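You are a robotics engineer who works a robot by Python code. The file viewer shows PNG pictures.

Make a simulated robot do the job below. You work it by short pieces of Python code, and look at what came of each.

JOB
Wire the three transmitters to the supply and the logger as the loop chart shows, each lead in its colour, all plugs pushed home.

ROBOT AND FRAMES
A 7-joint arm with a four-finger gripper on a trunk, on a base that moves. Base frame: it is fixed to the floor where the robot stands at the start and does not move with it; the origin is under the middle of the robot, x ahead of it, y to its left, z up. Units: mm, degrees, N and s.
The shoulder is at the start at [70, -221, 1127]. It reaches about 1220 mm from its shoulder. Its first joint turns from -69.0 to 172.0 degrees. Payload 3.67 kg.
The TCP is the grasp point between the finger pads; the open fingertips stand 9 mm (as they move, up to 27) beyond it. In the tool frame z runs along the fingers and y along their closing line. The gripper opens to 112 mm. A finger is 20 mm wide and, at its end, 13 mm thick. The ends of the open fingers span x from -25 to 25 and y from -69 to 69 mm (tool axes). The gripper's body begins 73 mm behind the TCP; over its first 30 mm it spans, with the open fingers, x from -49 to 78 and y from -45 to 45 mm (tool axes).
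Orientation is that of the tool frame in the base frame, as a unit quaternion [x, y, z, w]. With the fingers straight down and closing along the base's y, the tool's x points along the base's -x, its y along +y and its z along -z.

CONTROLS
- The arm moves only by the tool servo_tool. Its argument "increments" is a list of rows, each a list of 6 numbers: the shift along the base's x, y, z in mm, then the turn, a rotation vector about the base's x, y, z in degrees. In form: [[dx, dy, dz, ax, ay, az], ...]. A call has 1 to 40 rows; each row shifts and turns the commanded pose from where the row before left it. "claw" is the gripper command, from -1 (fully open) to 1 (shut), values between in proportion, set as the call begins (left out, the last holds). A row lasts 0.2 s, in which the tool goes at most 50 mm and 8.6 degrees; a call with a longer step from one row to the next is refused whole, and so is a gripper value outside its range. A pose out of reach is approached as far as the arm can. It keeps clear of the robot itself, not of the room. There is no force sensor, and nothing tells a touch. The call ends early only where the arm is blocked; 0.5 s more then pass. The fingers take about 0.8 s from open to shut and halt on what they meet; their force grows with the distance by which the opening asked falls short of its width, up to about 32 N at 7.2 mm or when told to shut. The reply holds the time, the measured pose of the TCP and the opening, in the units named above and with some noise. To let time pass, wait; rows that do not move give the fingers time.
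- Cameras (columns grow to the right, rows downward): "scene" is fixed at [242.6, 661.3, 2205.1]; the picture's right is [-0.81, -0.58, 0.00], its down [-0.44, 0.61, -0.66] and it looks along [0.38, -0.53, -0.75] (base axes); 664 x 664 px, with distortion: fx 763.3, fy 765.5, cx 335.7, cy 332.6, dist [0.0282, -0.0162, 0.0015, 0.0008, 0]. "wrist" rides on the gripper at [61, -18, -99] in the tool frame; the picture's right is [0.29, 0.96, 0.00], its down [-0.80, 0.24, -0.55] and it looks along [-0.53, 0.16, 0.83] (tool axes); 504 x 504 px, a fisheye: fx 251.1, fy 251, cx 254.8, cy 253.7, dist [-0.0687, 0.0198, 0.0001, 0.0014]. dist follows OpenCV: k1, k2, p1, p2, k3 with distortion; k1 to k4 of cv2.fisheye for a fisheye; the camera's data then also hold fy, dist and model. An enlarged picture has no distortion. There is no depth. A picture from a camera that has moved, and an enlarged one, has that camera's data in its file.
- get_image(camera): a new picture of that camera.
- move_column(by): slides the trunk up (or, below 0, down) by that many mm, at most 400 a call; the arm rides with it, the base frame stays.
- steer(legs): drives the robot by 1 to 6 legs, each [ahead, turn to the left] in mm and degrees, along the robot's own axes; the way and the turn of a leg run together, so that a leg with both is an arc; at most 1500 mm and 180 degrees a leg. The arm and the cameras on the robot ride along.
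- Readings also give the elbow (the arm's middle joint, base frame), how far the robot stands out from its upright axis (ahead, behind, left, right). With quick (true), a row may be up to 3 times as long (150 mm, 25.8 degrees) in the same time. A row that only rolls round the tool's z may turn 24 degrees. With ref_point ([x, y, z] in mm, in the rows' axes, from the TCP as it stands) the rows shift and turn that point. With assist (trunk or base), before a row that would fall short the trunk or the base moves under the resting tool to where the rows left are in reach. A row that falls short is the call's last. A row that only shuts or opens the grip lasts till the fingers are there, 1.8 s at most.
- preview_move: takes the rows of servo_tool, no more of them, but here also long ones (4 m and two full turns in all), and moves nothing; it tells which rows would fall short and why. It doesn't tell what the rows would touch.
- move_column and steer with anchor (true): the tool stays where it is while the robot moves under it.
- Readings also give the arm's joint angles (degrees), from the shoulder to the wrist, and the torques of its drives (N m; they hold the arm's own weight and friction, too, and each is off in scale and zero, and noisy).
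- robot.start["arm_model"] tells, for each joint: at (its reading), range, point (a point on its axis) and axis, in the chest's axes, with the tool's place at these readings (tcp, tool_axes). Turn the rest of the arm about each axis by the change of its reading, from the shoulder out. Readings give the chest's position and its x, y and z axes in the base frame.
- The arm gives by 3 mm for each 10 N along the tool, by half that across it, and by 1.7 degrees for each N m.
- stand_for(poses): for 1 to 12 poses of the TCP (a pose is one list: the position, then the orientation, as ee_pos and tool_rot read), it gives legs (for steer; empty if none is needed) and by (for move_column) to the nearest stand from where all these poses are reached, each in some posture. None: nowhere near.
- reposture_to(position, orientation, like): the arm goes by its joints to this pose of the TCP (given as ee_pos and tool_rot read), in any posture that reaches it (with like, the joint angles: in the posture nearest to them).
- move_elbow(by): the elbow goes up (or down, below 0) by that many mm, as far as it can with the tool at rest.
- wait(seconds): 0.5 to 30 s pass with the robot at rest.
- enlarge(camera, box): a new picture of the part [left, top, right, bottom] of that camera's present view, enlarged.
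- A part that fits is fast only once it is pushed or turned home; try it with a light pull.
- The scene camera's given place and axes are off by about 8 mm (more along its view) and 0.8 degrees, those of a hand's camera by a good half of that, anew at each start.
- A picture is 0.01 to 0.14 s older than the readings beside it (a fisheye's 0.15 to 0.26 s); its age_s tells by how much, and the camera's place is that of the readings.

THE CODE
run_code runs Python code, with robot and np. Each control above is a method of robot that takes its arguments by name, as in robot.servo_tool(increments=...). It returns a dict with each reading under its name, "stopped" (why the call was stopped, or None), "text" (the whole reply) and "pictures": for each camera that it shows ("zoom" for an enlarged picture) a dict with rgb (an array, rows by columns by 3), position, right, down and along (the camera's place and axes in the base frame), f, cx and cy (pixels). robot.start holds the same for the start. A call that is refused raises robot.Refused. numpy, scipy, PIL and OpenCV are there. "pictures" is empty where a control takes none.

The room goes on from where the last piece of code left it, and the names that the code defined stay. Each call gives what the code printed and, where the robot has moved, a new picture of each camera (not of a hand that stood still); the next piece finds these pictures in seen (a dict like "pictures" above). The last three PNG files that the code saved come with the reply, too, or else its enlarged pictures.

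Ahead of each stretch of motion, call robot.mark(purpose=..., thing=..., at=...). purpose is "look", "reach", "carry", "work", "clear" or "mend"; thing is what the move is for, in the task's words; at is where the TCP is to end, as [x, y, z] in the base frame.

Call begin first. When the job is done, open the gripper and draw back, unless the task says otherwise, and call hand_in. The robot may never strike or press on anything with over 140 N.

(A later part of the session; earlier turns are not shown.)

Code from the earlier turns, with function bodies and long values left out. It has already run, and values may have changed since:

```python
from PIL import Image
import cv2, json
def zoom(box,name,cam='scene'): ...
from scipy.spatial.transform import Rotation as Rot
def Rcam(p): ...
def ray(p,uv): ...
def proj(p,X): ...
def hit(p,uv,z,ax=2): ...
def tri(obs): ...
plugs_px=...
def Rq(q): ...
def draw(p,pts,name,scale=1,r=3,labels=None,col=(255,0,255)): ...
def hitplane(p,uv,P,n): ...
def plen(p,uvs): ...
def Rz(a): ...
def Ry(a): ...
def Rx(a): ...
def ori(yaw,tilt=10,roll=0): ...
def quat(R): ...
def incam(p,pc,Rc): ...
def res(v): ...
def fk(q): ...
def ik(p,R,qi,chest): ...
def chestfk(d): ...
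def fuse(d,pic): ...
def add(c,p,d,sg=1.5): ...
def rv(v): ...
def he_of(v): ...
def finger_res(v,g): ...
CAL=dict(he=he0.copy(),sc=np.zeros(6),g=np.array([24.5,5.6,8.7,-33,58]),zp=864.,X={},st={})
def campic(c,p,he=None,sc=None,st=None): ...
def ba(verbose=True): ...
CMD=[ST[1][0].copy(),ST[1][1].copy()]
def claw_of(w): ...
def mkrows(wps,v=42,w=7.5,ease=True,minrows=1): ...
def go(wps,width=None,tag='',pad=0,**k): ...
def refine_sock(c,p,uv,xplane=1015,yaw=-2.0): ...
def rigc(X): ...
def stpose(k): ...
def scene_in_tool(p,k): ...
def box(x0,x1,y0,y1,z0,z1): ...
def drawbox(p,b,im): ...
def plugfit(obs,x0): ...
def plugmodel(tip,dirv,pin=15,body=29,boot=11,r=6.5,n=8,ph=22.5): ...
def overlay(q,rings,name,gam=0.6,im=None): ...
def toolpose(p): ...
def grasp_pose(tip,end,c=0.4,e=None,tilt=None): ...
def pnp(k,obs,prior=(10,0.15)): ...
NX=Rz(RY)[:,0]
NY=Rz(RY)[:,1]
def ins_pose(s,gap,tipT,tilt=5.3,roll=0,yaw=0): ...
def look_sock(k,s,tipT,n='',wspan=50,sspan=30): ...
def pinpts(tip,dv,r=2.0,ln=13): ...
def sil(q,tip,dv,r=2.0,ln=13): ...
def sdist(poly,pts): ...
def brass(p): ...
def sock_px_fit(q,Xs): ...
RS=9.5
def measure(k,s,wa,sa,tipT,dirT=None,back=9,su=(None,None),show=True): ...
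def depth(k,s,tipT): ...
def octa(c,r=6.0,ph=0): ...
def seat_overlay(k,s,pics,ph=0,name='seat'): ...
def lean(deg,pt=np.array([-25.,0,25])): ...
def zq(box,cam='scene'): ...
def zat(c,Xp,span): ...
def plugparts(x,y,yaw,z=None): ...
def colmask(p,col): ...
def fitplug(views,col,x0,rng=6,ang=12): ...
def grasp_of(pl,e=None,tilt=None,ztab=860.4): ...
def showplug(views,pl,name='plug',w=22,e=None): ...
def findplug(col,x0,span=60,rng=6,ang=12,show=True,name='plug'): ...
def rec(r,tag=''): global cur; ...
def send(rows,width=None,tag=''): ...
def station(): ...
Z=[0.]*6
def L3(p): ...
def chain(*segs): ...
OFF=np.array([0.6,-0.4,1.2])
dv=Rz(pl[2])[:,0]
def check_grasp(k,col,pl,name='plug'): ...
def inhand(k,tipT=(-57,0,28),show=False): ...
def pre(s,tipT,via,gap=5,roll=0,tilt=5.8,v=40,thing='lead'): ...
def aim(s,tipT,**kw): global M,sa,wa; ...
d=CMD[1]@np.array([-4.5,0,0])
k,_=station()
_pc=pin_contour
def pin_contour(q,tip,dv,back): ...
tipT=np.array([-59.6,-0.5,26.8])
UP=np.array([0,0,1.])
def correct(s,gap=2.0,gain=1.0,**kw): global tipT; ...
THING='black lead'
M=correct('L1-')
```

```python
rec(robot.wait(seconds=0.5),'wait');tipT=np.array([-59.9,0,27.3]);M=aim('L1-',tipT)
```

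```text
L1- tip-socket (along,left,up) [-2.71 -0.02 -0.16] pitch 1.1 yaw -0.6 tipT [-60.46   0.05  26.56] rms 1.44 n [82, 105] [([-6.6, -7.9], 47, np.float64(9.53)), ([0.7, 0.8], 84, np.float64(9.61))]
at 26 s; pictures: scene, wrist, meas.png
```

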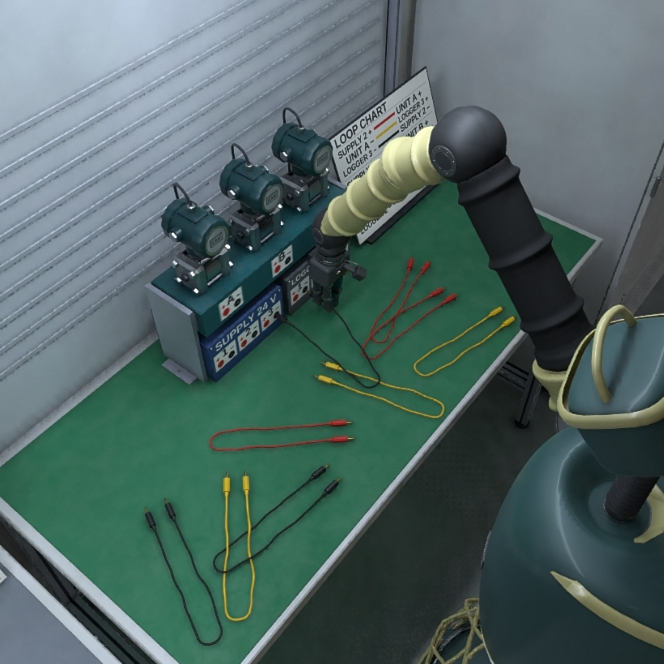

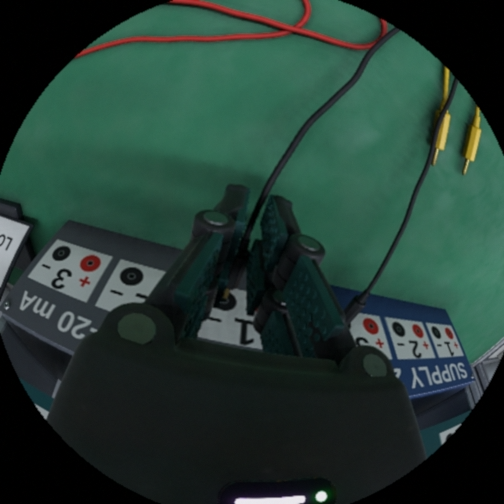

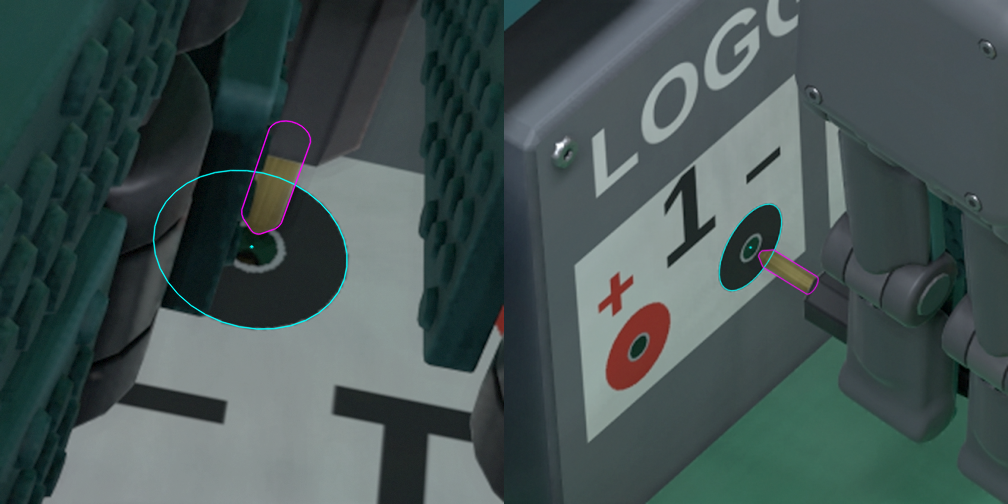

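```python
def correct(s,gap=2.0,gain=1.0,**kw):
    global tipT
    rel=M[0];d=NX*max(-gap-rel[0],0)-gain*(NY*rel[1]+UP*rel[2])
    robot.mark(purpose='work',thing=THING,at=L3(ins_pose(s,-16,tipT)[0]))
    send([np.r_[d,0,0,0],Z,Z],tag='corr');tipT=(tipT+M[3])/2;return aim(s,tipT,**kw)
def seatgap(k,s,q=None):
    """gap of the plug's top front edge from the wrist view, 0 = as first plug when home"""
    Xs=CAL['X'][s];q=campic(k,zat(k,Xs,60));u,n,r_=sock_px_fit(q,Xs)
    if u is not None and n>=15: d=u-proj(q,Xs);q['cx']+=d[0];q['cy']+=d[1]
    im=np.ascontiguousarray((255*np.clip(q['rgb']/255.*1.5,0,1)**0.6).astype(np.uint8));a=np.radians(np.arange(0,360,10))[:,None]
    t,R=stpose(k);roll=np.degrees(np.arctan2(R[2,1],R[:,1]@NY))
    for P_,col in((Xs+RS*(np.cos(a)*NY+np.sin(a)*UP),(0,255,255)),(octa(Xs-NX*0.5,ph=roll),(255,0,255))):
        for u in proj(q,P_): cv2.circle(im,tuple(np.round(u*16).astype(int)),26,col,-1,cv2.LINE_AA,4)
    return im[110:400,110:400]
def push(s,over=7.5):
    global SEAT
    rel=M[0];k0=cur['st'];tT=M[3];robot.mark(purpose='work',thing=THING,at=L3(ins_pose(s,-16,tT)[0]))
    def dep():
        k,_=station();t,R=stpose(k);d=t+R@tT-CAL['X'][s];return k,np.array([d@NX,d@NY,d[2]])
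    a=np.r_[NX*(-rel[0]+3)-(NY*rel[1]+UP*rel[2]),0,0,0]
    send([a,np.r_[NX*9+UP*0.8,0,0,0],lean(0.6)+np.r_[NX*7+UP*1.4,0,0,0],np.r_[NX*(over-3)+UP*0.8,0,0,0],Z,Z],tag='push')
    k,d1=dep();i1=seatgap(k,s);print('  depth pushed',d1)
    if d1[0]<14.3: Image.fromarray(i1).save('seat.png');raise RuntimeError('not home')
    send([lean(-0.6)+np.r_[-NX*(over-1)-UP*2.2,0,0,0],np.r_[-NX*3.2-UP*0.8,0,0,0],Z,Z],tag='pull')
    k,d2=dep();i2=seatgap(k,s);print('  depth pulled',d2);SEAT=np.hstack([i1,i2]);Image.fromarray(SEAT).save('seat.png')
push('L1-')
plA,qA=findplug('Y',[851,-187.5,12.7],span=70,show=False);plB,qB=findplug('Y',[842,-148.4,12.8],span=70,show=False)
showplug([qA],plA,'pa');showplug([qB],plB,'pb')
Image.fromarray(np.hstack([np.array(Image.open(n+'.png')) for n in('pa','pb')])).save('plug.png');import os;os.remove('pa.png');os.remove('pb.png')
```

```text
push t27.3 [970.4, -312.3, 926.2] w 12.0 err [-4.3  0.5 -2.9] [0.1 1.2 0.3] j [143, 16, -22, 103, 4, -33, -11] tq4,6 -21.62 4.14
  depth pushed [16.76 -0.88  0.16]
pull t28.2 [967.8, -310.7, 925.4] w 12.0 err [ 2.5  1.5 -1. ] [-0.1 -0.6 -0.3] j [144, 15, -22, 104, 4, -31, -11] tq4,6 -5.62 -1.86
  depth pulled [14.74 -0.28  0.79]
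plug Y [ 851.38 -187.46   12.3 ] score 0.94
plug Y [ 842.85 -148.44   12.44] score 0.94
at 28 s; pictures: scene, wrist, seat.png, plug.png
```

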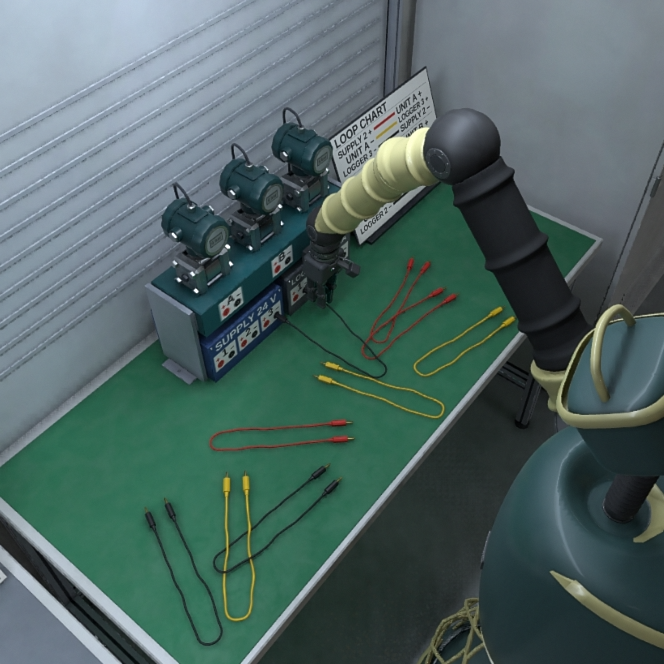

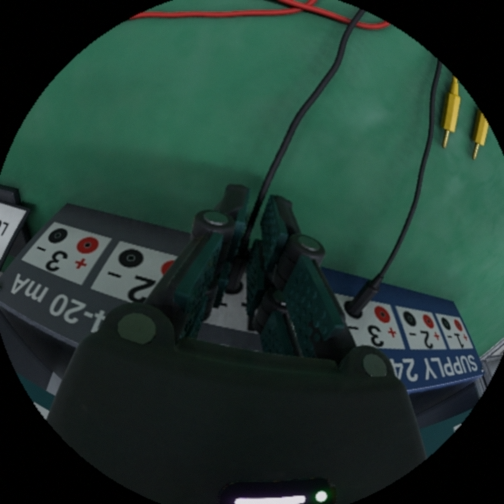

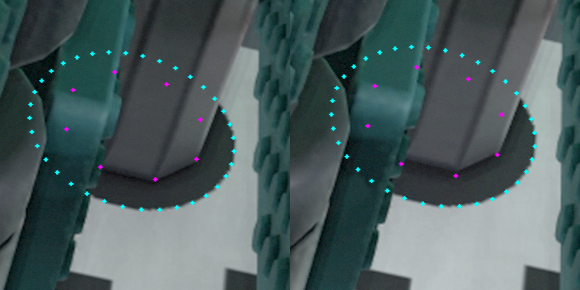

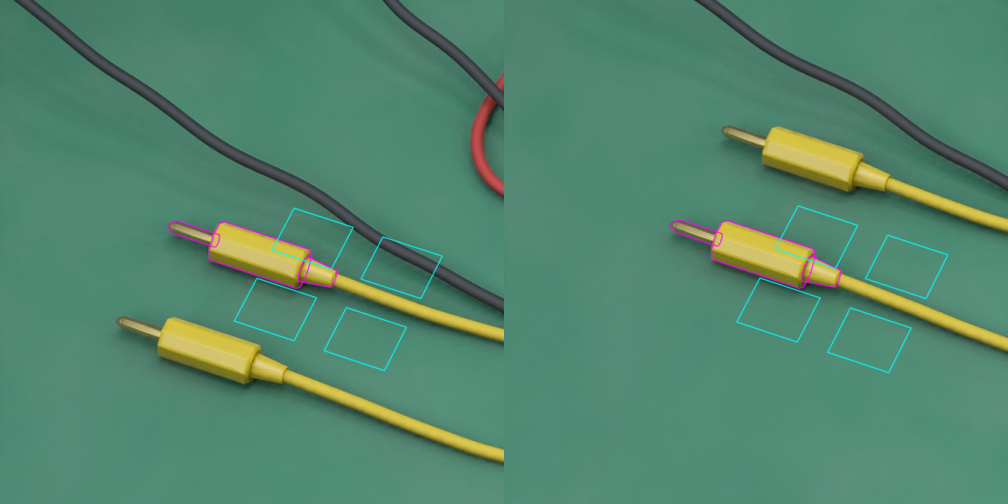

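```python
def release(back=10,up=22,w=22):
    robot.mark(purpose='clear',thing=THING,at=L3(CMD[0]-NX*back+UP*up))
    send([np.r_[NX*2.0,0,0,0],Z],width=w,tag='open')
    return (CMD[0]-NX*back+UP*up,CMD[1].copy())
EE=15.0
def hover(pl,first,via=(),ahead=0,h=13,side=0,w=None,v=42,thing=None):
    global THING
    if thing: THING=thing
    gp,gR=grasp_of(pl);dv=Rz(pl[2])[:,0];sv=Rz(pl[2])[:,1];land=gp+dv*ahead+sv*side-OFF*[1,1,0]
    robot.mark(purpose='reach',thing=THING,at=L3(gp))
    wps=list(first)+[(np.array(a,float),gR if b is None else b) for a,b in via]+[(land+UP*h,gR)]
    rows=chain(('p',wps,dict(v=v)),('r',[Z,Z]))
    for i in range(0,len(rows),40): send(rows[i:i+40],width=w,tag='hover')
    k,_=station();return k
def refit(k,col,pl,ahead=0,show=True,w=22):
    c=[pl[0],pl[1],866.4];qw=campic(k,zat(k,c,130));pl2=fitplug([qw],col,pl,3,0)
    if show: showplug([qw,campic('S',zat('S',c,70))],pl2,w=w)
    return pl2
f=release()
pl=plA;gp,gR=grasp_of(pl)
k=hover(pl,[f],via=[(gp+[60,-25,62],None),(gp+[30,6,40],None)],ahead=28,side=1.5,w=20,thing='yellow lead')
pl2=refit(k,'Y',pl,w=20)
Image.fromarray(zat('S',(CAL['X']['S3-']+CAL['X']['L1-'])/2,50)['rgb']).save('s.png')
```

```text
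open t29.1 [967.4, -310.2, 924.9] w 22.0 err [ 0.2  2.1 -1.5] [ 0.1  0.1 -0.2] j [144, 16, -22, 104, 4, -32, -11] tq4,6 -11.57 -0.04
hover t31.0 [847.8, -187.3, 901.7] w 20.3 err [-0.  -1.1 -0.8] [ 0.1 -0.1 -0.2] j [148, 10, -14, 123, 1, -20, -15] tq4,6 -8.08 -0.01
plug Y [ 851.45 -187.31   12.64] score 0.93
at 31 s; pictures: scene, wrist, plug.png, s.png
```

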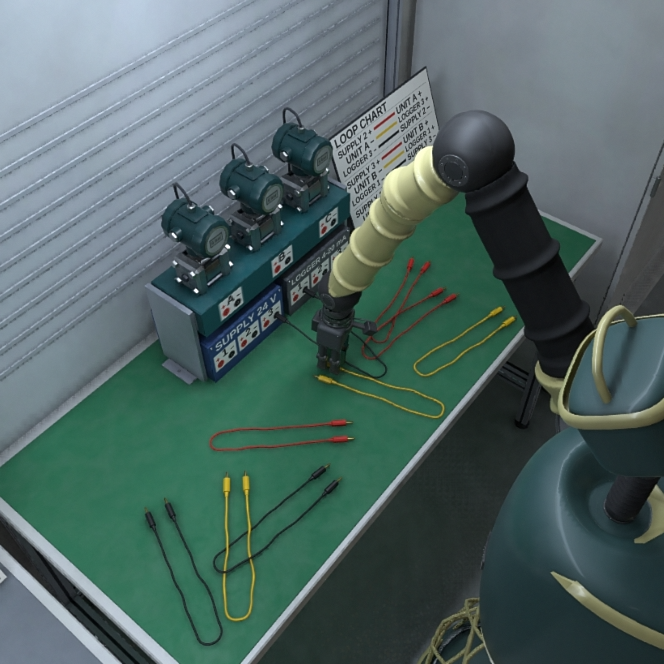

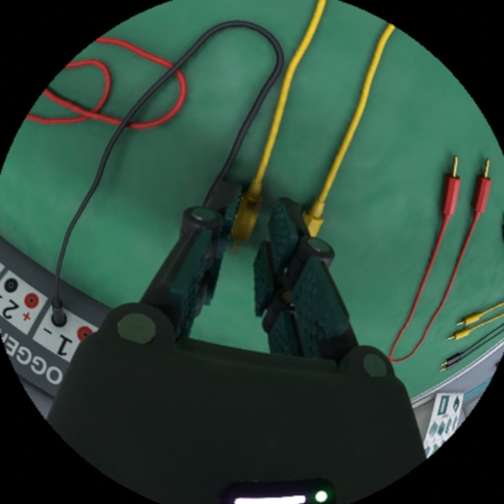

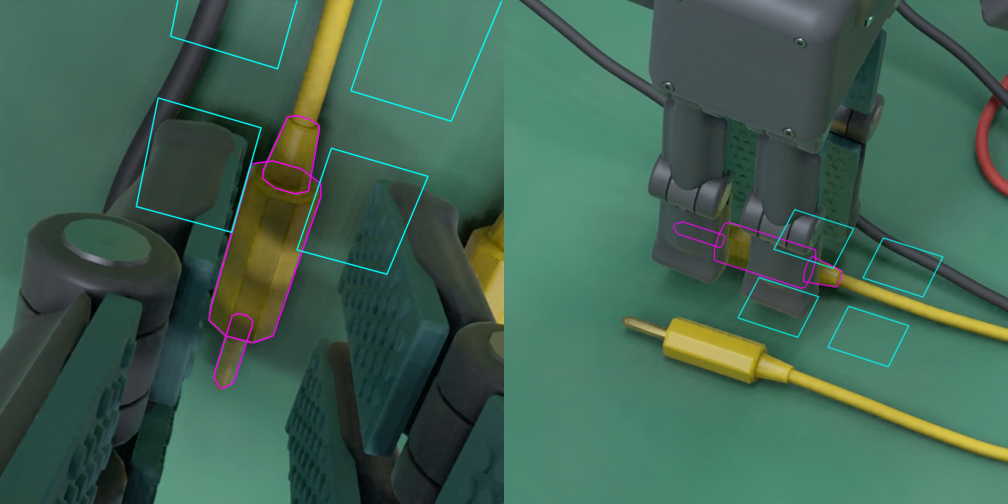

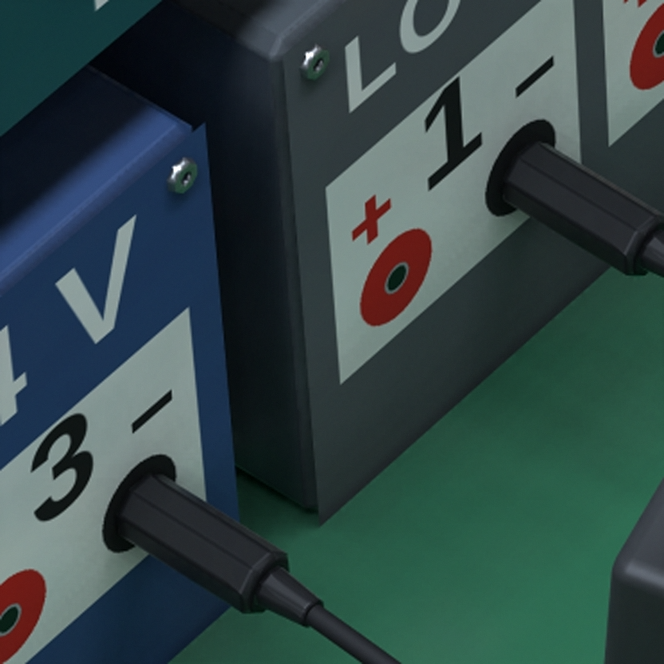

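```python
def down(k,pl,ahead=0,side=0,z=889.9,close=True):
    gp,gR=grasp_of(pl);t,R=stpose(k);off=t-CMD[0];dv=Rz(pl[2])[:,0];sv=Rz(pl[2])[:,1]
    off=0.6*off+0.4*np.array([0.5,0,0]);gp[2]=z;land=gp+dv*ahead+sv*side-off
    rot=np.degrees(Rot.from_matrix(gR@CMD[1].T).as_rotvec());d=land-CMD[0]
    rows=[np.r_[d[0],d[1],d[2]*0.55,rot],[0,0,d[2]*0.45,0,0,0]]
    if ahead or side:
        n=int(np.ceil(max(abs(ahead),abs(side))/18));rows+=[Z]+[np.r_[(-dv*ahead-sv*side)/n,0,0,0]]*n
    send(rows+[Z],tag='down')
    t=np.array(cur['ee_pos']);print('  tcp-grasp',gR.T@(t-gp))
    if t[2]>891.4: raise RuntimeError('too high')
    if close: return grip()
def grip():
    global tipT
    send([[0,0,-0.6,0,0,0],Z],width=0,tag='close');k,_=station();t,R=stpose(k)
    tipT=inhand(k,(-56,0,(t[2]-866.4)/np.cos(np.radians(5))+56*np.tan(np.radians(5))));return k
k=down(k,pl2,ahead=28,side=2.0,close=False)
rec(robot.wait(seconds=0.5));k,_=station();pl3=refit(k,'Y',pl2,w=20);t,R=stpose(k);print((plugparts(*pl3)[0][:8].mean(0)-t)@R)
```

```text
down t32.4 [822.8, -193.4, 889.6] w 20.3 err [ 1.5  0.9 -0.7] [0.1 0.1 0. ] j [149, 11, -14, 126, 0, -16, -16] tq4,6 -7.48 -0.02
  tcp-grasp [-1.38  0.32  0.42]
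plug Y [ 850.57 -188.44   12.21] score 0.94
[-54.03  -1.18  27.99]
at 33 s; pictures: scene, wrist, plug.png
```

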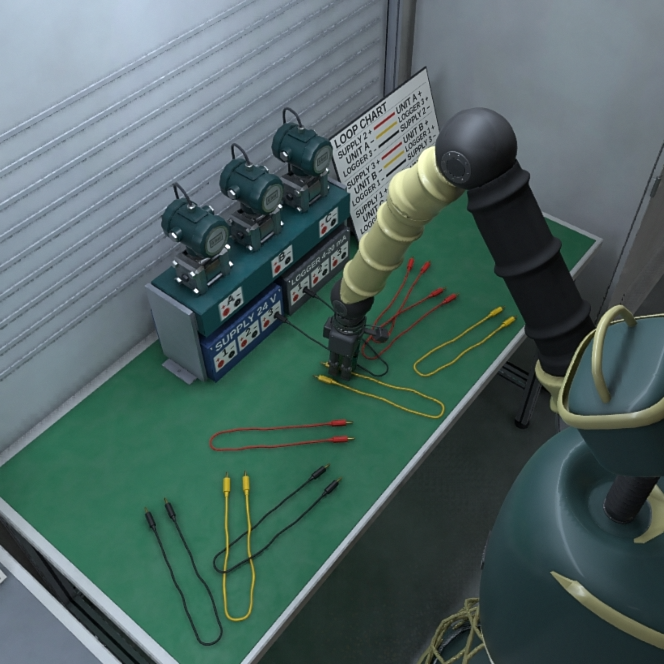

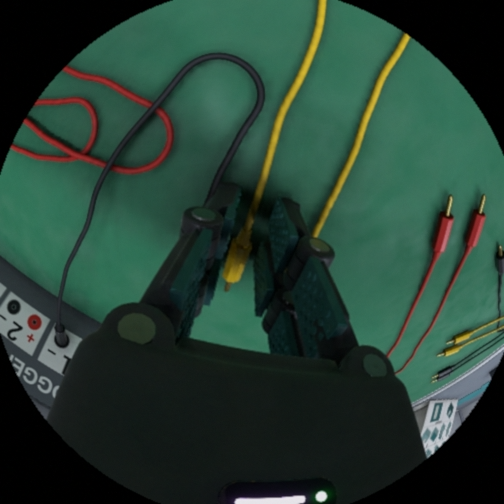

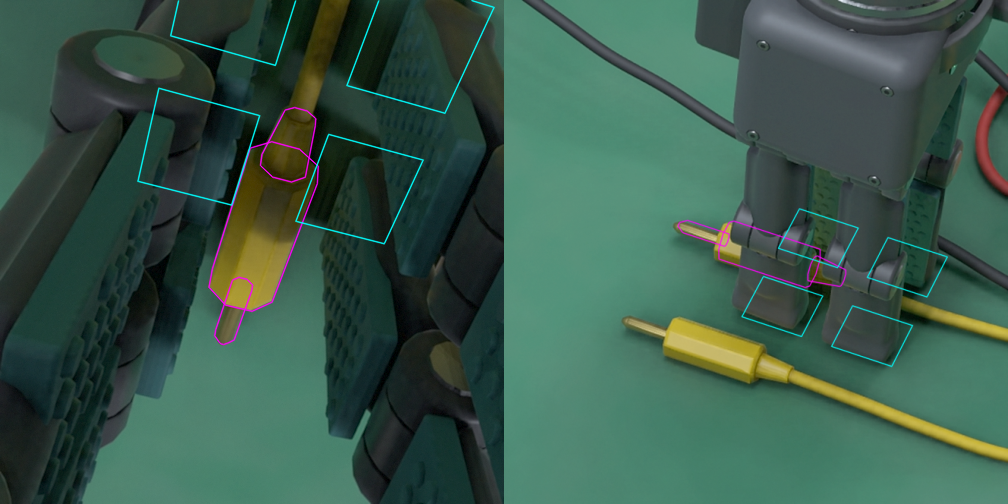

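```python
d=CMD[1]@np.array([1.5,-0.7,0]);d[2]=0;send([np.r_[d,0,0,0]],tag='adj')
k=grip();assert abs(cur['grip_width']-12.2)<1 and -60<tipT[0]<-54
BIAS=np.array([0,-0.8,0.])
def pre(s,tipT,via,gap=7,roll=0,tilt=5.8,v=40,last=(24,6)):
    p,R=ins_pose(s,gap,tipT,tilt=tilt,roll=roll);robot.mark(purpose='carry',thing=THING,at=L3(p));p=p-np.array([1.2,0,0.3])+BIAS
    wps=[(np.array(a,float),R if b is None else b) for a,b in via]+[(p-NX*last[0]+UP*last[1],R),(p,R)]
    rows=chain(('p',wps,dict(v=v)),('r',[Z,Z]))
    for i in range(0,len(rows),40): send(rows[i:i+40],tag='pre'+s)
    return aim(s,tipT)
def plugin(s,tol=0.7):
    global M
    for i in range(3):
        if max(abs(M[0][1]),abs(M[0][2]))<tol and M[0][0]>-8.5: break
        assert max(abs(M[0][1]),abs(M[0][2]))<5 and -12<M[0][0]<-0.5
        M=correct(s,gap=3.0)
    else: raise RuntimeError('not aligned')
    push(s)
M=pre('L1+',tipT,[(CMD[0]+[4,0,32],CMD[1]),([890,-258,952],None)])
```

```text
adj t33.4 [820.9, -193.0, 889.0] w 20.3 err [ 0.9  2.3 -1.3] [ 0.1  0.2 -0.1] j [149, 10, -14, 126, 0, -16, -16] tq4,6 -7.02 0.04
close t34.2 [822.0, -194.4, 888.4] w 12.5 err [ 2.   0.9 -1.3] [ 0.1  0.2 -0.1] j [149, 11, -14, 126, 0, -16, -16] tq4,6 -7.15 0.01
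in hand [-54.79  -0.5   27.66] n 80 rms 5.7
preL1+ t35.9 [955.1, -278.0, 923.9] w 12.5 err [ 2.3 -1.7 -3. ] [-0.  -0.2 -0.2] j [144, 12, -21, 107, 6, -30, -10] tq4,6 -11.03 0.08
L1+ tip-socket (along,left,up) [-5.24 -1.98 -4.34] pitch -0.2 yaw 0.7 tipT [-55.28  -0.43  28.52] rms 1.34 n [91, 105] [([-0.1, 3.7], 54, np.float64(9.49)), ([0.7, 0.8], 90, np.float64(9.6))]
at 36 s; pictures: scene, wrist, meas.png
```

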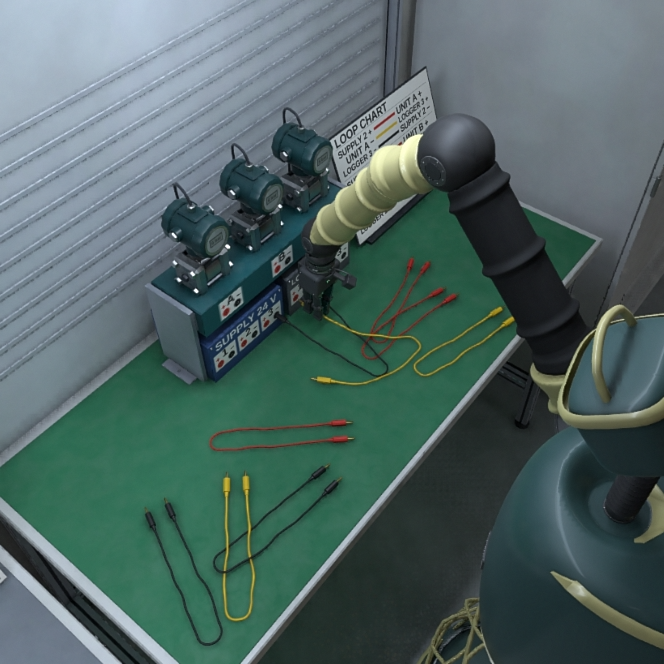

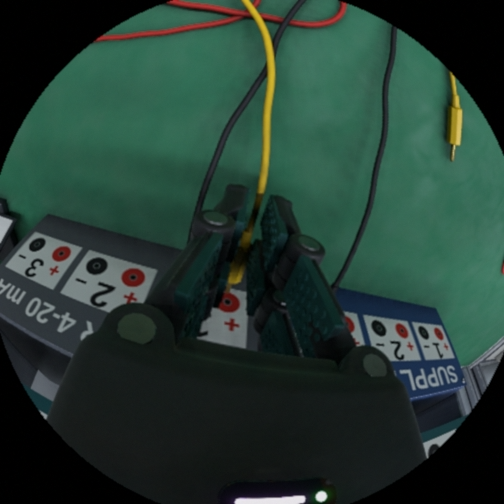

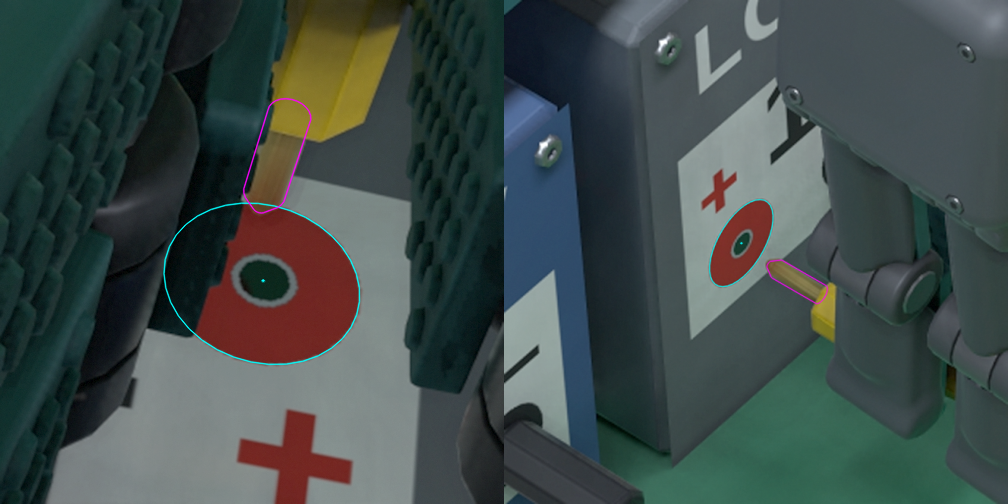

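```python
def push(s,over=7.5):
    global SEAT
    rel=M[0];tT=M[3];robot.mark(purpose='work',thing=THING,at=L3(ins_pose(s,-16,tT)[0]))
    e=-tT[0]-41;tilt=np.degrees(np.arcsin(CMD[1][:,2]@NX));ln=0.4 if CAL['X'][s][2]>1000 else float(np.clip(np.degrees(np.arcsin((25.8-e)/107))+1.2-tilt,0.4,2.2))
    def dep():
        k,_=station();t,R=stpose(k);d=t+R@tT-CAL['X'][s];return k,np.array([d@NX,d@NY,d[2]])
    tq0=cur['joint torques'][5]
    a=np.r_[NX*(-rel[0]+3)-(NY*rel[1]+UP*rel[2]),0,0,0]
    send([a,np.r_[NX*9+UP*0.8,0,0,0],lean(ln*.6)+np.r_[NX*7+UP*1.4,0,0,0],lean(ln*.4)+np.r_[NX*(over-3)+UP*0.8,0,0,0],Z,Z],tag='push')
    k,d1=dep();i1=seatgap(k,s);F=np.hypot(cur['joint torques'][5]-tq0,cur['joint torques'][4])/0.245;print('  depth pushed',d1,'F %.0f lean %.1f'%(F,ln))
    if d1[0]<14.3 or F<13: Image.fromarray(i1).save('seat.png');raise RuntimeError('not home')
    b=(F+3.5)*0.385
    send([lean(-ln)+np.r_[-NX*(b-2.5)-UP*2.2,0,0,0],np.r_[-NX*2.5-UP*0.8,0,0,0],Z,Z],tag='pull')
    k,d2=dep();i2=seatgap(k,s);print('  depth pulled',d2,'F %.0f'%((cur['joint torques'][5]-tq0)/0.245));SEAT=np.hstack([i1,i2]);Image.fromarray(SEAT).save('seat.png')
plugin('L1+')
pl,q=findplug('Y',[843,-150,0],span=70)
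```

```text
corr t36.9 [956.6, -275.4, 928.2] w 12.5 err [ 1.4 -1.  -3. ] [-0.  -0.2 -0.1] j [144, 12, -21, 106, 6, -30, -10] tq4,6 -11.57 0.04
L1+ tip-socket (along,left,up) [-3.52  0.98  1.35] pitch -0.2 yaw 0.2 tipT [-55.29   0.01  27.66] rms 2.09 n [94, 104] [([-5.4, -1.0], 41, np.float64(9.54)), ([0.8, 0.8], 84, np.float64(9.61))]
corr t37.8 [958.0, -275.6, 928.0] w 12.5 err [ 2.4 -0.1 -1.9] [-0.  -0.2 -0.1] j [144, 12, -21, 106, 6, -30, -10] tq4,6 -10.89 0.19
L1+ tip-socket (along,left,up) [-2.97  0.54 -0.02] pitch 1.3 yaw 0.4 tipT [-54.67   0.22  28.25] rms 1.68 n [97, 106] [([-5.5, 5.8], 44, np.float64(9.51)), ([0.8, 0.9], 84, np.float64(9.61))]
push t39.1 [976.0, -278.2, 927.8] w 11.9 err [-5.3 -0.6 -4.2] [ 0.2  1.5 -0.1] j [142, 13, -20, 103, 6, -31, -10] tq4,6 -23.13 4.18
  depth pushed [16.01 -0.11 -0.09] F 16 lean 1.9
pull t40.0 [976.0, -278.1, 928.0] w 11.9 err [ 1.7 -0.9 -1.9] [-0.3 -0.2 -0.3] j [143, 12, -20, 104, 6, -31, -10] tq4,6 -9.61 -1.02
  depth pulled [15.19  0.14  0.48] F -5
plug Y [ 843.99 -144.48   25.84] score 0.94
at 40 s; pictures: scene, wrist, meas.png, seat.png, plug.png
```

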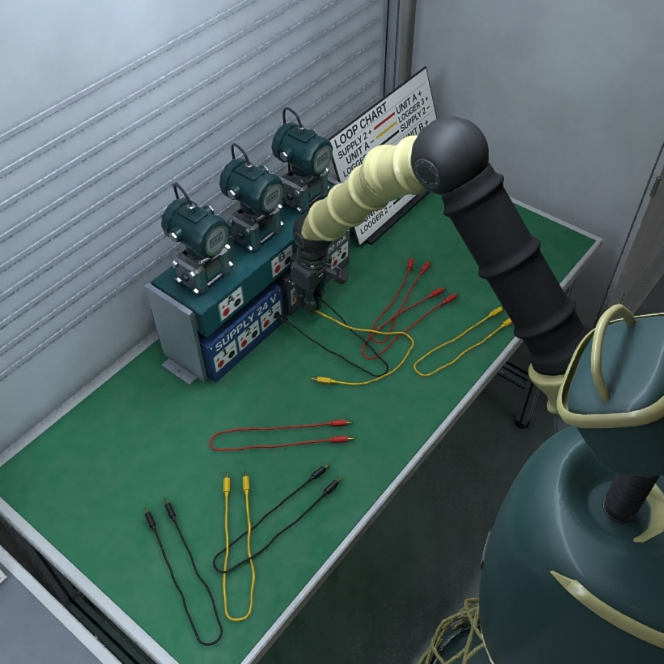

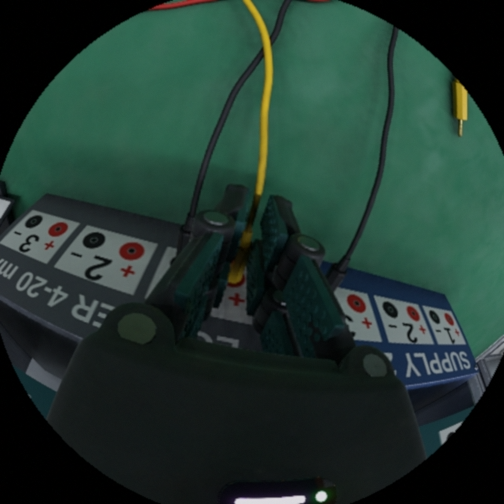

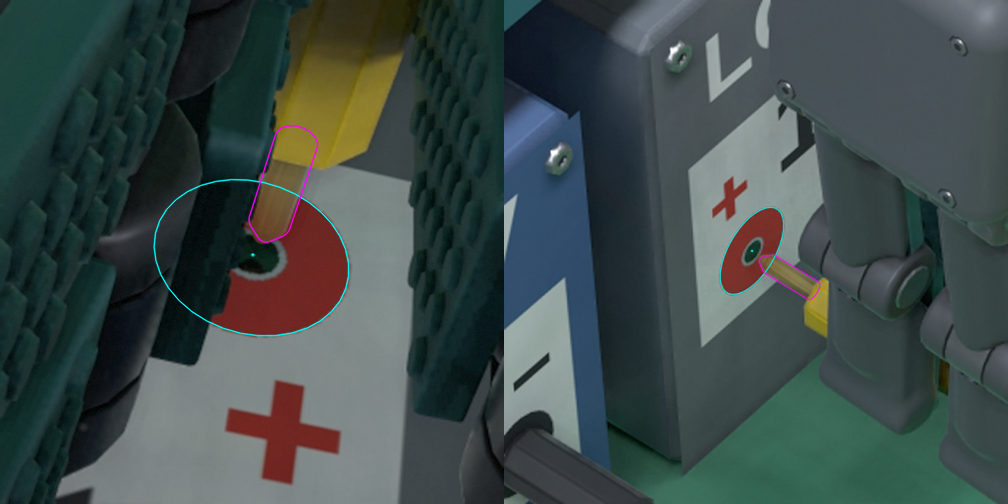

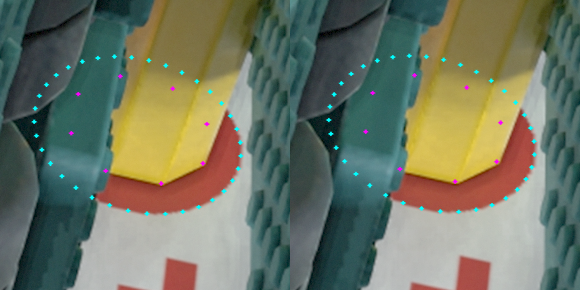

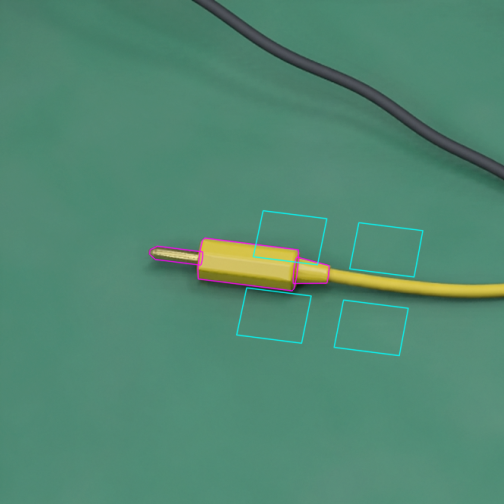

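```python
EE=16.0
def correct(s,gap=2.0,gain=1.0,**kw):
    global tipT
    rel=M[0];d=NX*max(-gap-rel[0],0)-gain*(NY*rel[1]+UP*rel[2])
    robot.mark(purpose='work',thing=THING,at=L3(ins_pose(s,-16,tipT)[0]))
    send([np.r_[d,0,0,0],Z,Z,Z],tag='corr');tipT=(tipT+M[3])/2;return aim(s,tipT,**kw)
def down(k,pl,ahead=0,side=0,z=889.6,close=True):
    gp,gR=grasp_of(pl);t,R=stpose(k);off=t-CMD[0];dv=Rz(pl[2])[:,0];sv=Rz(pl[2])[:,1]
    gp[2]=z;land=gp+dv*ahead+sv*side-off
    rot=np.degrees(Rot.from_matrix(gR@CMD[1].T).as_rotvec());d=land-CMD[0]
    rows=[np.r_[d[0],d[1],d[2]*0.6,rot],[0,0,d[2]*0.4,0,0,0]]
    if ahead or side:
        n=int(np.ceil(max(abs(ahead),abs(side))/18));rows+=[Z]+[np.r_[(-dv*(ahead+0.8*np.sign(ahead))-sv*side)/n,0,0,0]]*n
    send(rows+[Z],tag='down')
    t=np.array(cur['ee_pos']);print('  tcp-grasp',gR.T@(t-gp))
    if t[2]>891.6: raise RuntimeError('too high')
    if close: return grip()
def pre(s,tipT,via,gap=7,roll=0,tilt=5.8,v=40,last=(24,6)):
    p,R=ins_pose(s,gap,tipT,tilt=tilt,roll=roll);robot.mark(purpose='carry',thing=THING,at=L3(p));p=p-OFFS
    wps=[(np.array(a,float),R if b is None else b) for a,b in via]+[(p-NX*last[0]+R[:,2]*-last[1],R),(p,R)]
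    rows=chain(('p',wps,dict(v=v)),('r',[Z,Z]))
    for i in range(0,len(rows),40): send(rows[i:i+40],tag='pre'+s)
    return aim(s,tipT)
OFFS=np.array([2.0,0,-2.0])
def held(): assert abs(cur['grip_width']-12.2)<1 and -61<tipT[0]<-53.5
f=release();gp,gR=grasp_of(pl)
k=hover(pl,[f],via=[(gp+[55,-40,62],None)],w=24)
pl2=refit(k,'Y',pl,show=False);assert np.abs(pl2-pl).max()<3
down(k,pl2);held()
M=pre('B-',tipT,[(CMD[0]+[3,0,35],CMD[1]),([880,-235,1045],None)],last=(24,0))
```

```text
open t41.0 [976.9, -277.0, 928.6] w 22.1 err [ 0.6  0.3 -1.3] [ 0.2  0.2 -0.2] j [142, 13, -20, 103, 6, -32, -10] tq4,6 -11.39 -0.05
hover t43.1 [817.3, -156.1, 901.8] w 23.9 err [ 2.4  1.8 -0.7] [ 0.2 -0.  -0.2] j [150, 10, -11, 126, -3, -18, -22] tq4,6 -8.12 0.0
plug Y [ 841.91 -145.18   26.3 ] score 0.94
down t43.9 [813.9, -160.4, 889.6] w 24.4 err [ 3.   0.6 -0.5] [-0.   0.2 -0.1] j [149, 10, -11, 127, -3, -16, -23] tq4,6 -7.53 0.13
  tcp-grasp [ 0.16 -1.24 -0.01]
close t44.6 [814.7, -159.3, 888.1] w 12.1 err [ 3.8  1.7 -1.4] [ 0.   0.1 -0.1] j [149, 10, -11, 127, -3, -16, -23] tq4,6 -7.0 -0.02
in hand [-57.71  -0.41  26.9 ] n 79 rms 5.5
preB- t47.0 [952.8, -257.3, 1061.6] w 12.1 err [ 2.7  0.7 -0.6] [-0.2 -0.  -0.2] j [154, 7, -22, 105, 6, -43, -8] tq4,6 -13.64 -0.01
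B- tip-socket (along,left,up) [-5.64  1.66  1.67] pitch 0.8 yaw 0.7 tipT [-58.29   1.17  27.06] rms 1.17 n [82, 110] [([-15.4, -3.8], 41, np.float64(9.57)), ([0.5, 0.8], 86, np.float64(9.6))]
at 47 s; pictures: scene, wrist, meas.png
```

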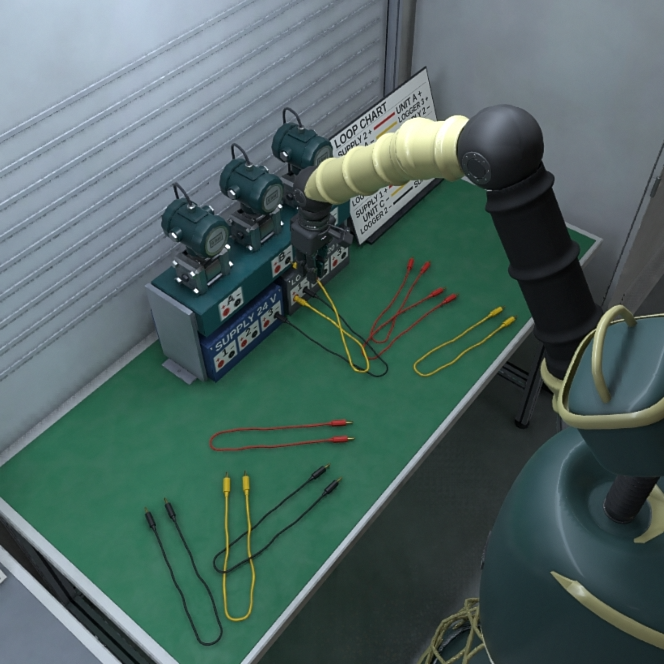

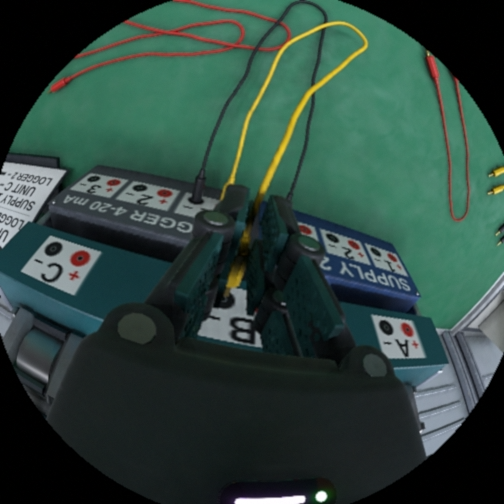

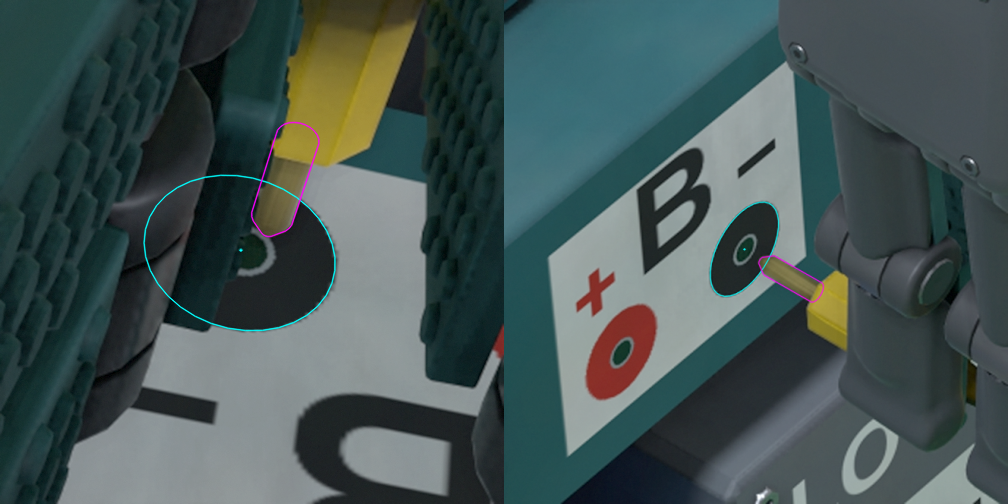

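```python
plugin('B-')
PL0={}
for n,(p,a,b,c) in plugs_px.items():
    A,C=hit(campic('S',p),[a,c],866.4);d=A-C;yw=np.degrees(np.arctan2(d[1],d[0]));PL0[n]=np.r_[(A-d/np.linalg.norm(d)*27.5)[:2],yw]
def two(col,a,b,span=80,rng=6,ang=12):
    pa,qa=findplug(col,a,span,rng,ang,show=False);pb,qb=findplug(col,b,span,rng,ang,show=False)
    showplug([qa],pa,'pa');showplug([qb],pb,'pb');Image.fromarray(np.hstack([np.array(Image.open(n+'.png')) for n in('pa','pb')])).save('plug.png');os.remove('pa.png');os.remove('pb.png');return pa,pb
plA,plB=two('K',PL0['K3a'],PL0['K3b'])
os.remove('meas.png')
```

```text
corr t48.1 [951.4, -259.7, 1060.2] w 12.1 err [-1.3  0.1 -0.4] [-0.2 -0.  -0.2] j [154, 7, -22, 104, 6, -43, -8] tq4,6 -13.47 0.06
B- tip-socket (along,left,up) [-4.11  0.01 -0.51] pitch 0.9 yaw 0.1 tipT [-59.66   0.86  27.96] rms 1.07 n [84, 110] [([-9.8, -6.7], 47, np.float64(9.52)), ([0.5, 0.8], 86, np.float64(9.6))]
push t49.4 [973.4, -260.8, 1062.0] w 12.1 err [-6.7  0.7 -1.9] [-0.1  1.5 -0.2] j [151, 8, -22, 100, 6, -46, -8] tq4,6 -25.17 4.97
  depth pushed [16.57 -0.21  0.05] F 20 lean 0.4
pull t50.3 [973.3, -259.3, 1059.2] w 12.1 err [ 2.2  1.6 -1.9] [-0.3 -0.4 -0.5] j [152, 8, -22, 102, 6, -44, -8] tq4,6 -11.38 -0.85
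  depth pulled [15.78 -0.1  -0.59] F -4
plug K [923.9  311.92 -26.32] score 0.72
plug K [905.95 276.21 -26.4 ] score 0.71
at 50 s; pictures: scene, wrist, seat.png, plug.png
```

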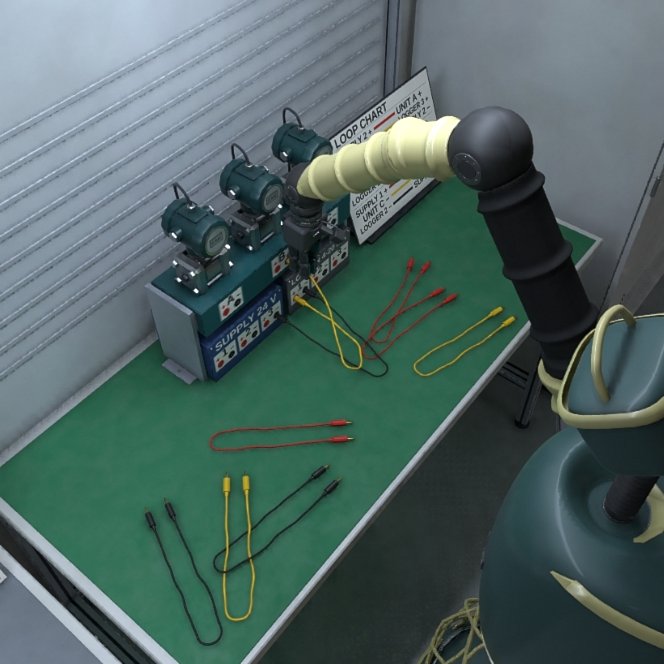

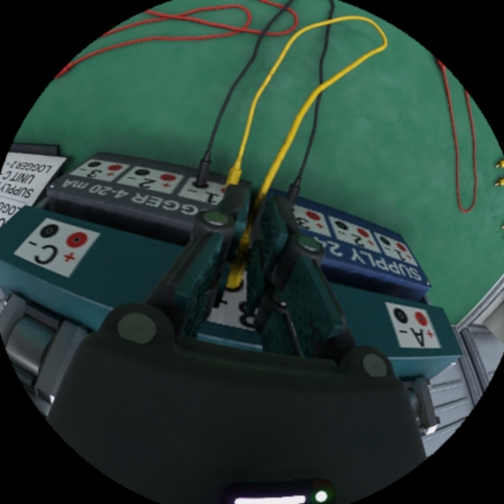

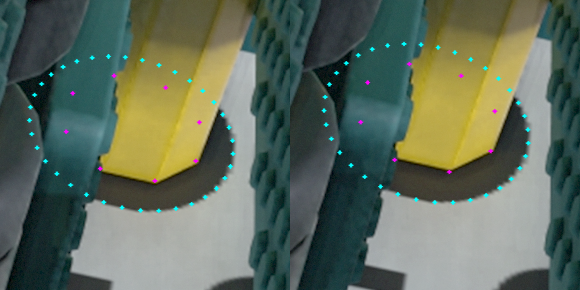

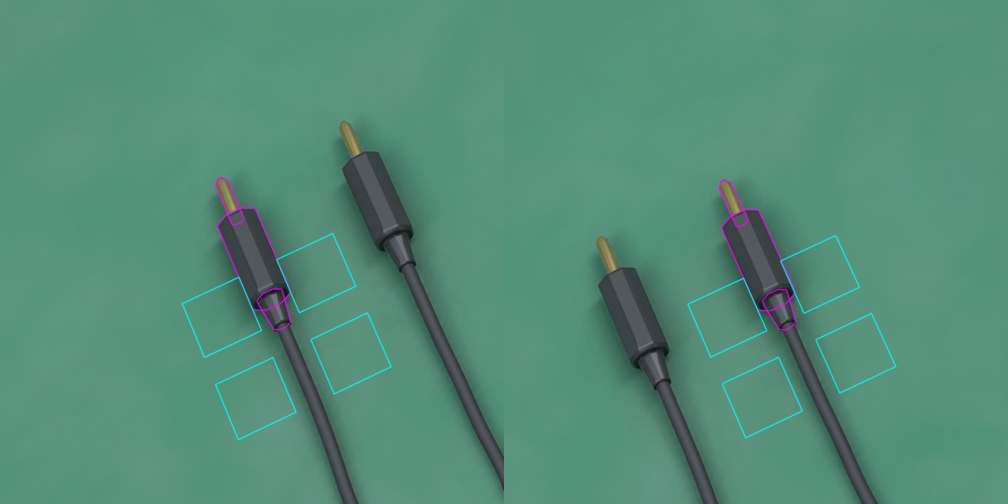

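```python
OFF=np.array([1.5,0.3,0])
f=release(up=26);pl=plB;gp,gR=grasp_of(pl)
print(robot.preview_move(increments=mkrows([f,(np.array([915,40,1040.]),ori(-15,5)),(gp+UP*13,gR)]).tolist())['text'])
k=hover(pl,[f],via=[([915,40,1040],ori(-15,5)),(gp+[4,-22,55],None)],w=26,thing='black lead',h=16)
pl2=refit(k,'K',pl,show=True);assert np.abs(pl2-pl).max()<5
down(k,pl2);held()
M=pre('S1-',tipT,[(CMD[0]+[4,-4,36],CMD[1]),([915,110,965],ori(-14,5.5))],last=(26,8))
```

```text
open t51.3 [973.9, -259.3, 1060.9] w 21.6 err [ 0.8  1.8 -0.2] [ 0.2 -0.1 -0.3] j [152, 8, -22, 101, 6, -44, -8] tq4,6 -13.53 0.06
every row is in reach
hover t55.7 [875.8, 291.0, 905.7] w 25.9 err [-0.3  1.   0.2] [-0.1  0.1  0. ] j [136, -14, 21, 92, -14, -40, 77] tq4,6 -12.38 -0.04
plug K [905.42 276.17 -25.82] score 0.31
down t56.5 [876.7, 290.8, 889.9] w 25.9 err [-1.   1.5  0.3] [0.  0.2 0. ] j [134, -15, 20, 92, -15, -39, 76] tq4,6 -11.9 -0.01
  tcp-grasp [ 0.5   0.66 -0.34]
close t57.2 [877.1, 290.8, 889.4] w 12.5 err [-0.6  1.5  0.4] [0.  0.2 0. ] j [134, -15, 20, 92, -15, -39, 76] tq4,6 -10.92 -0.01
in hand [-55.71   0.38  26.94] n 80 rms 5.7
preS1- t60.6 [967.1, -58.9, 927.3] w 12.5 err [ 2.6  1.9 -1.1] [ 0.1  0.2 -0.2] j [141, 17, 8, 104, -34, -36, 41] tq4,6 -10.5 0.1
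S1- tip-socket (along,left,up) [-4.93  2.67  0.08] pitch 0.4 yaw 4.0 tipT [-56.73   1.    27.75] rms 2.43 n [84, 93] [([-7.7, -0.1], 37, np.float64(9.52)), ([0.2, 0.1], 85, np.float64(9.59))]
at 61 s; pictures: scene, wrist, plug.png, meas.png
```

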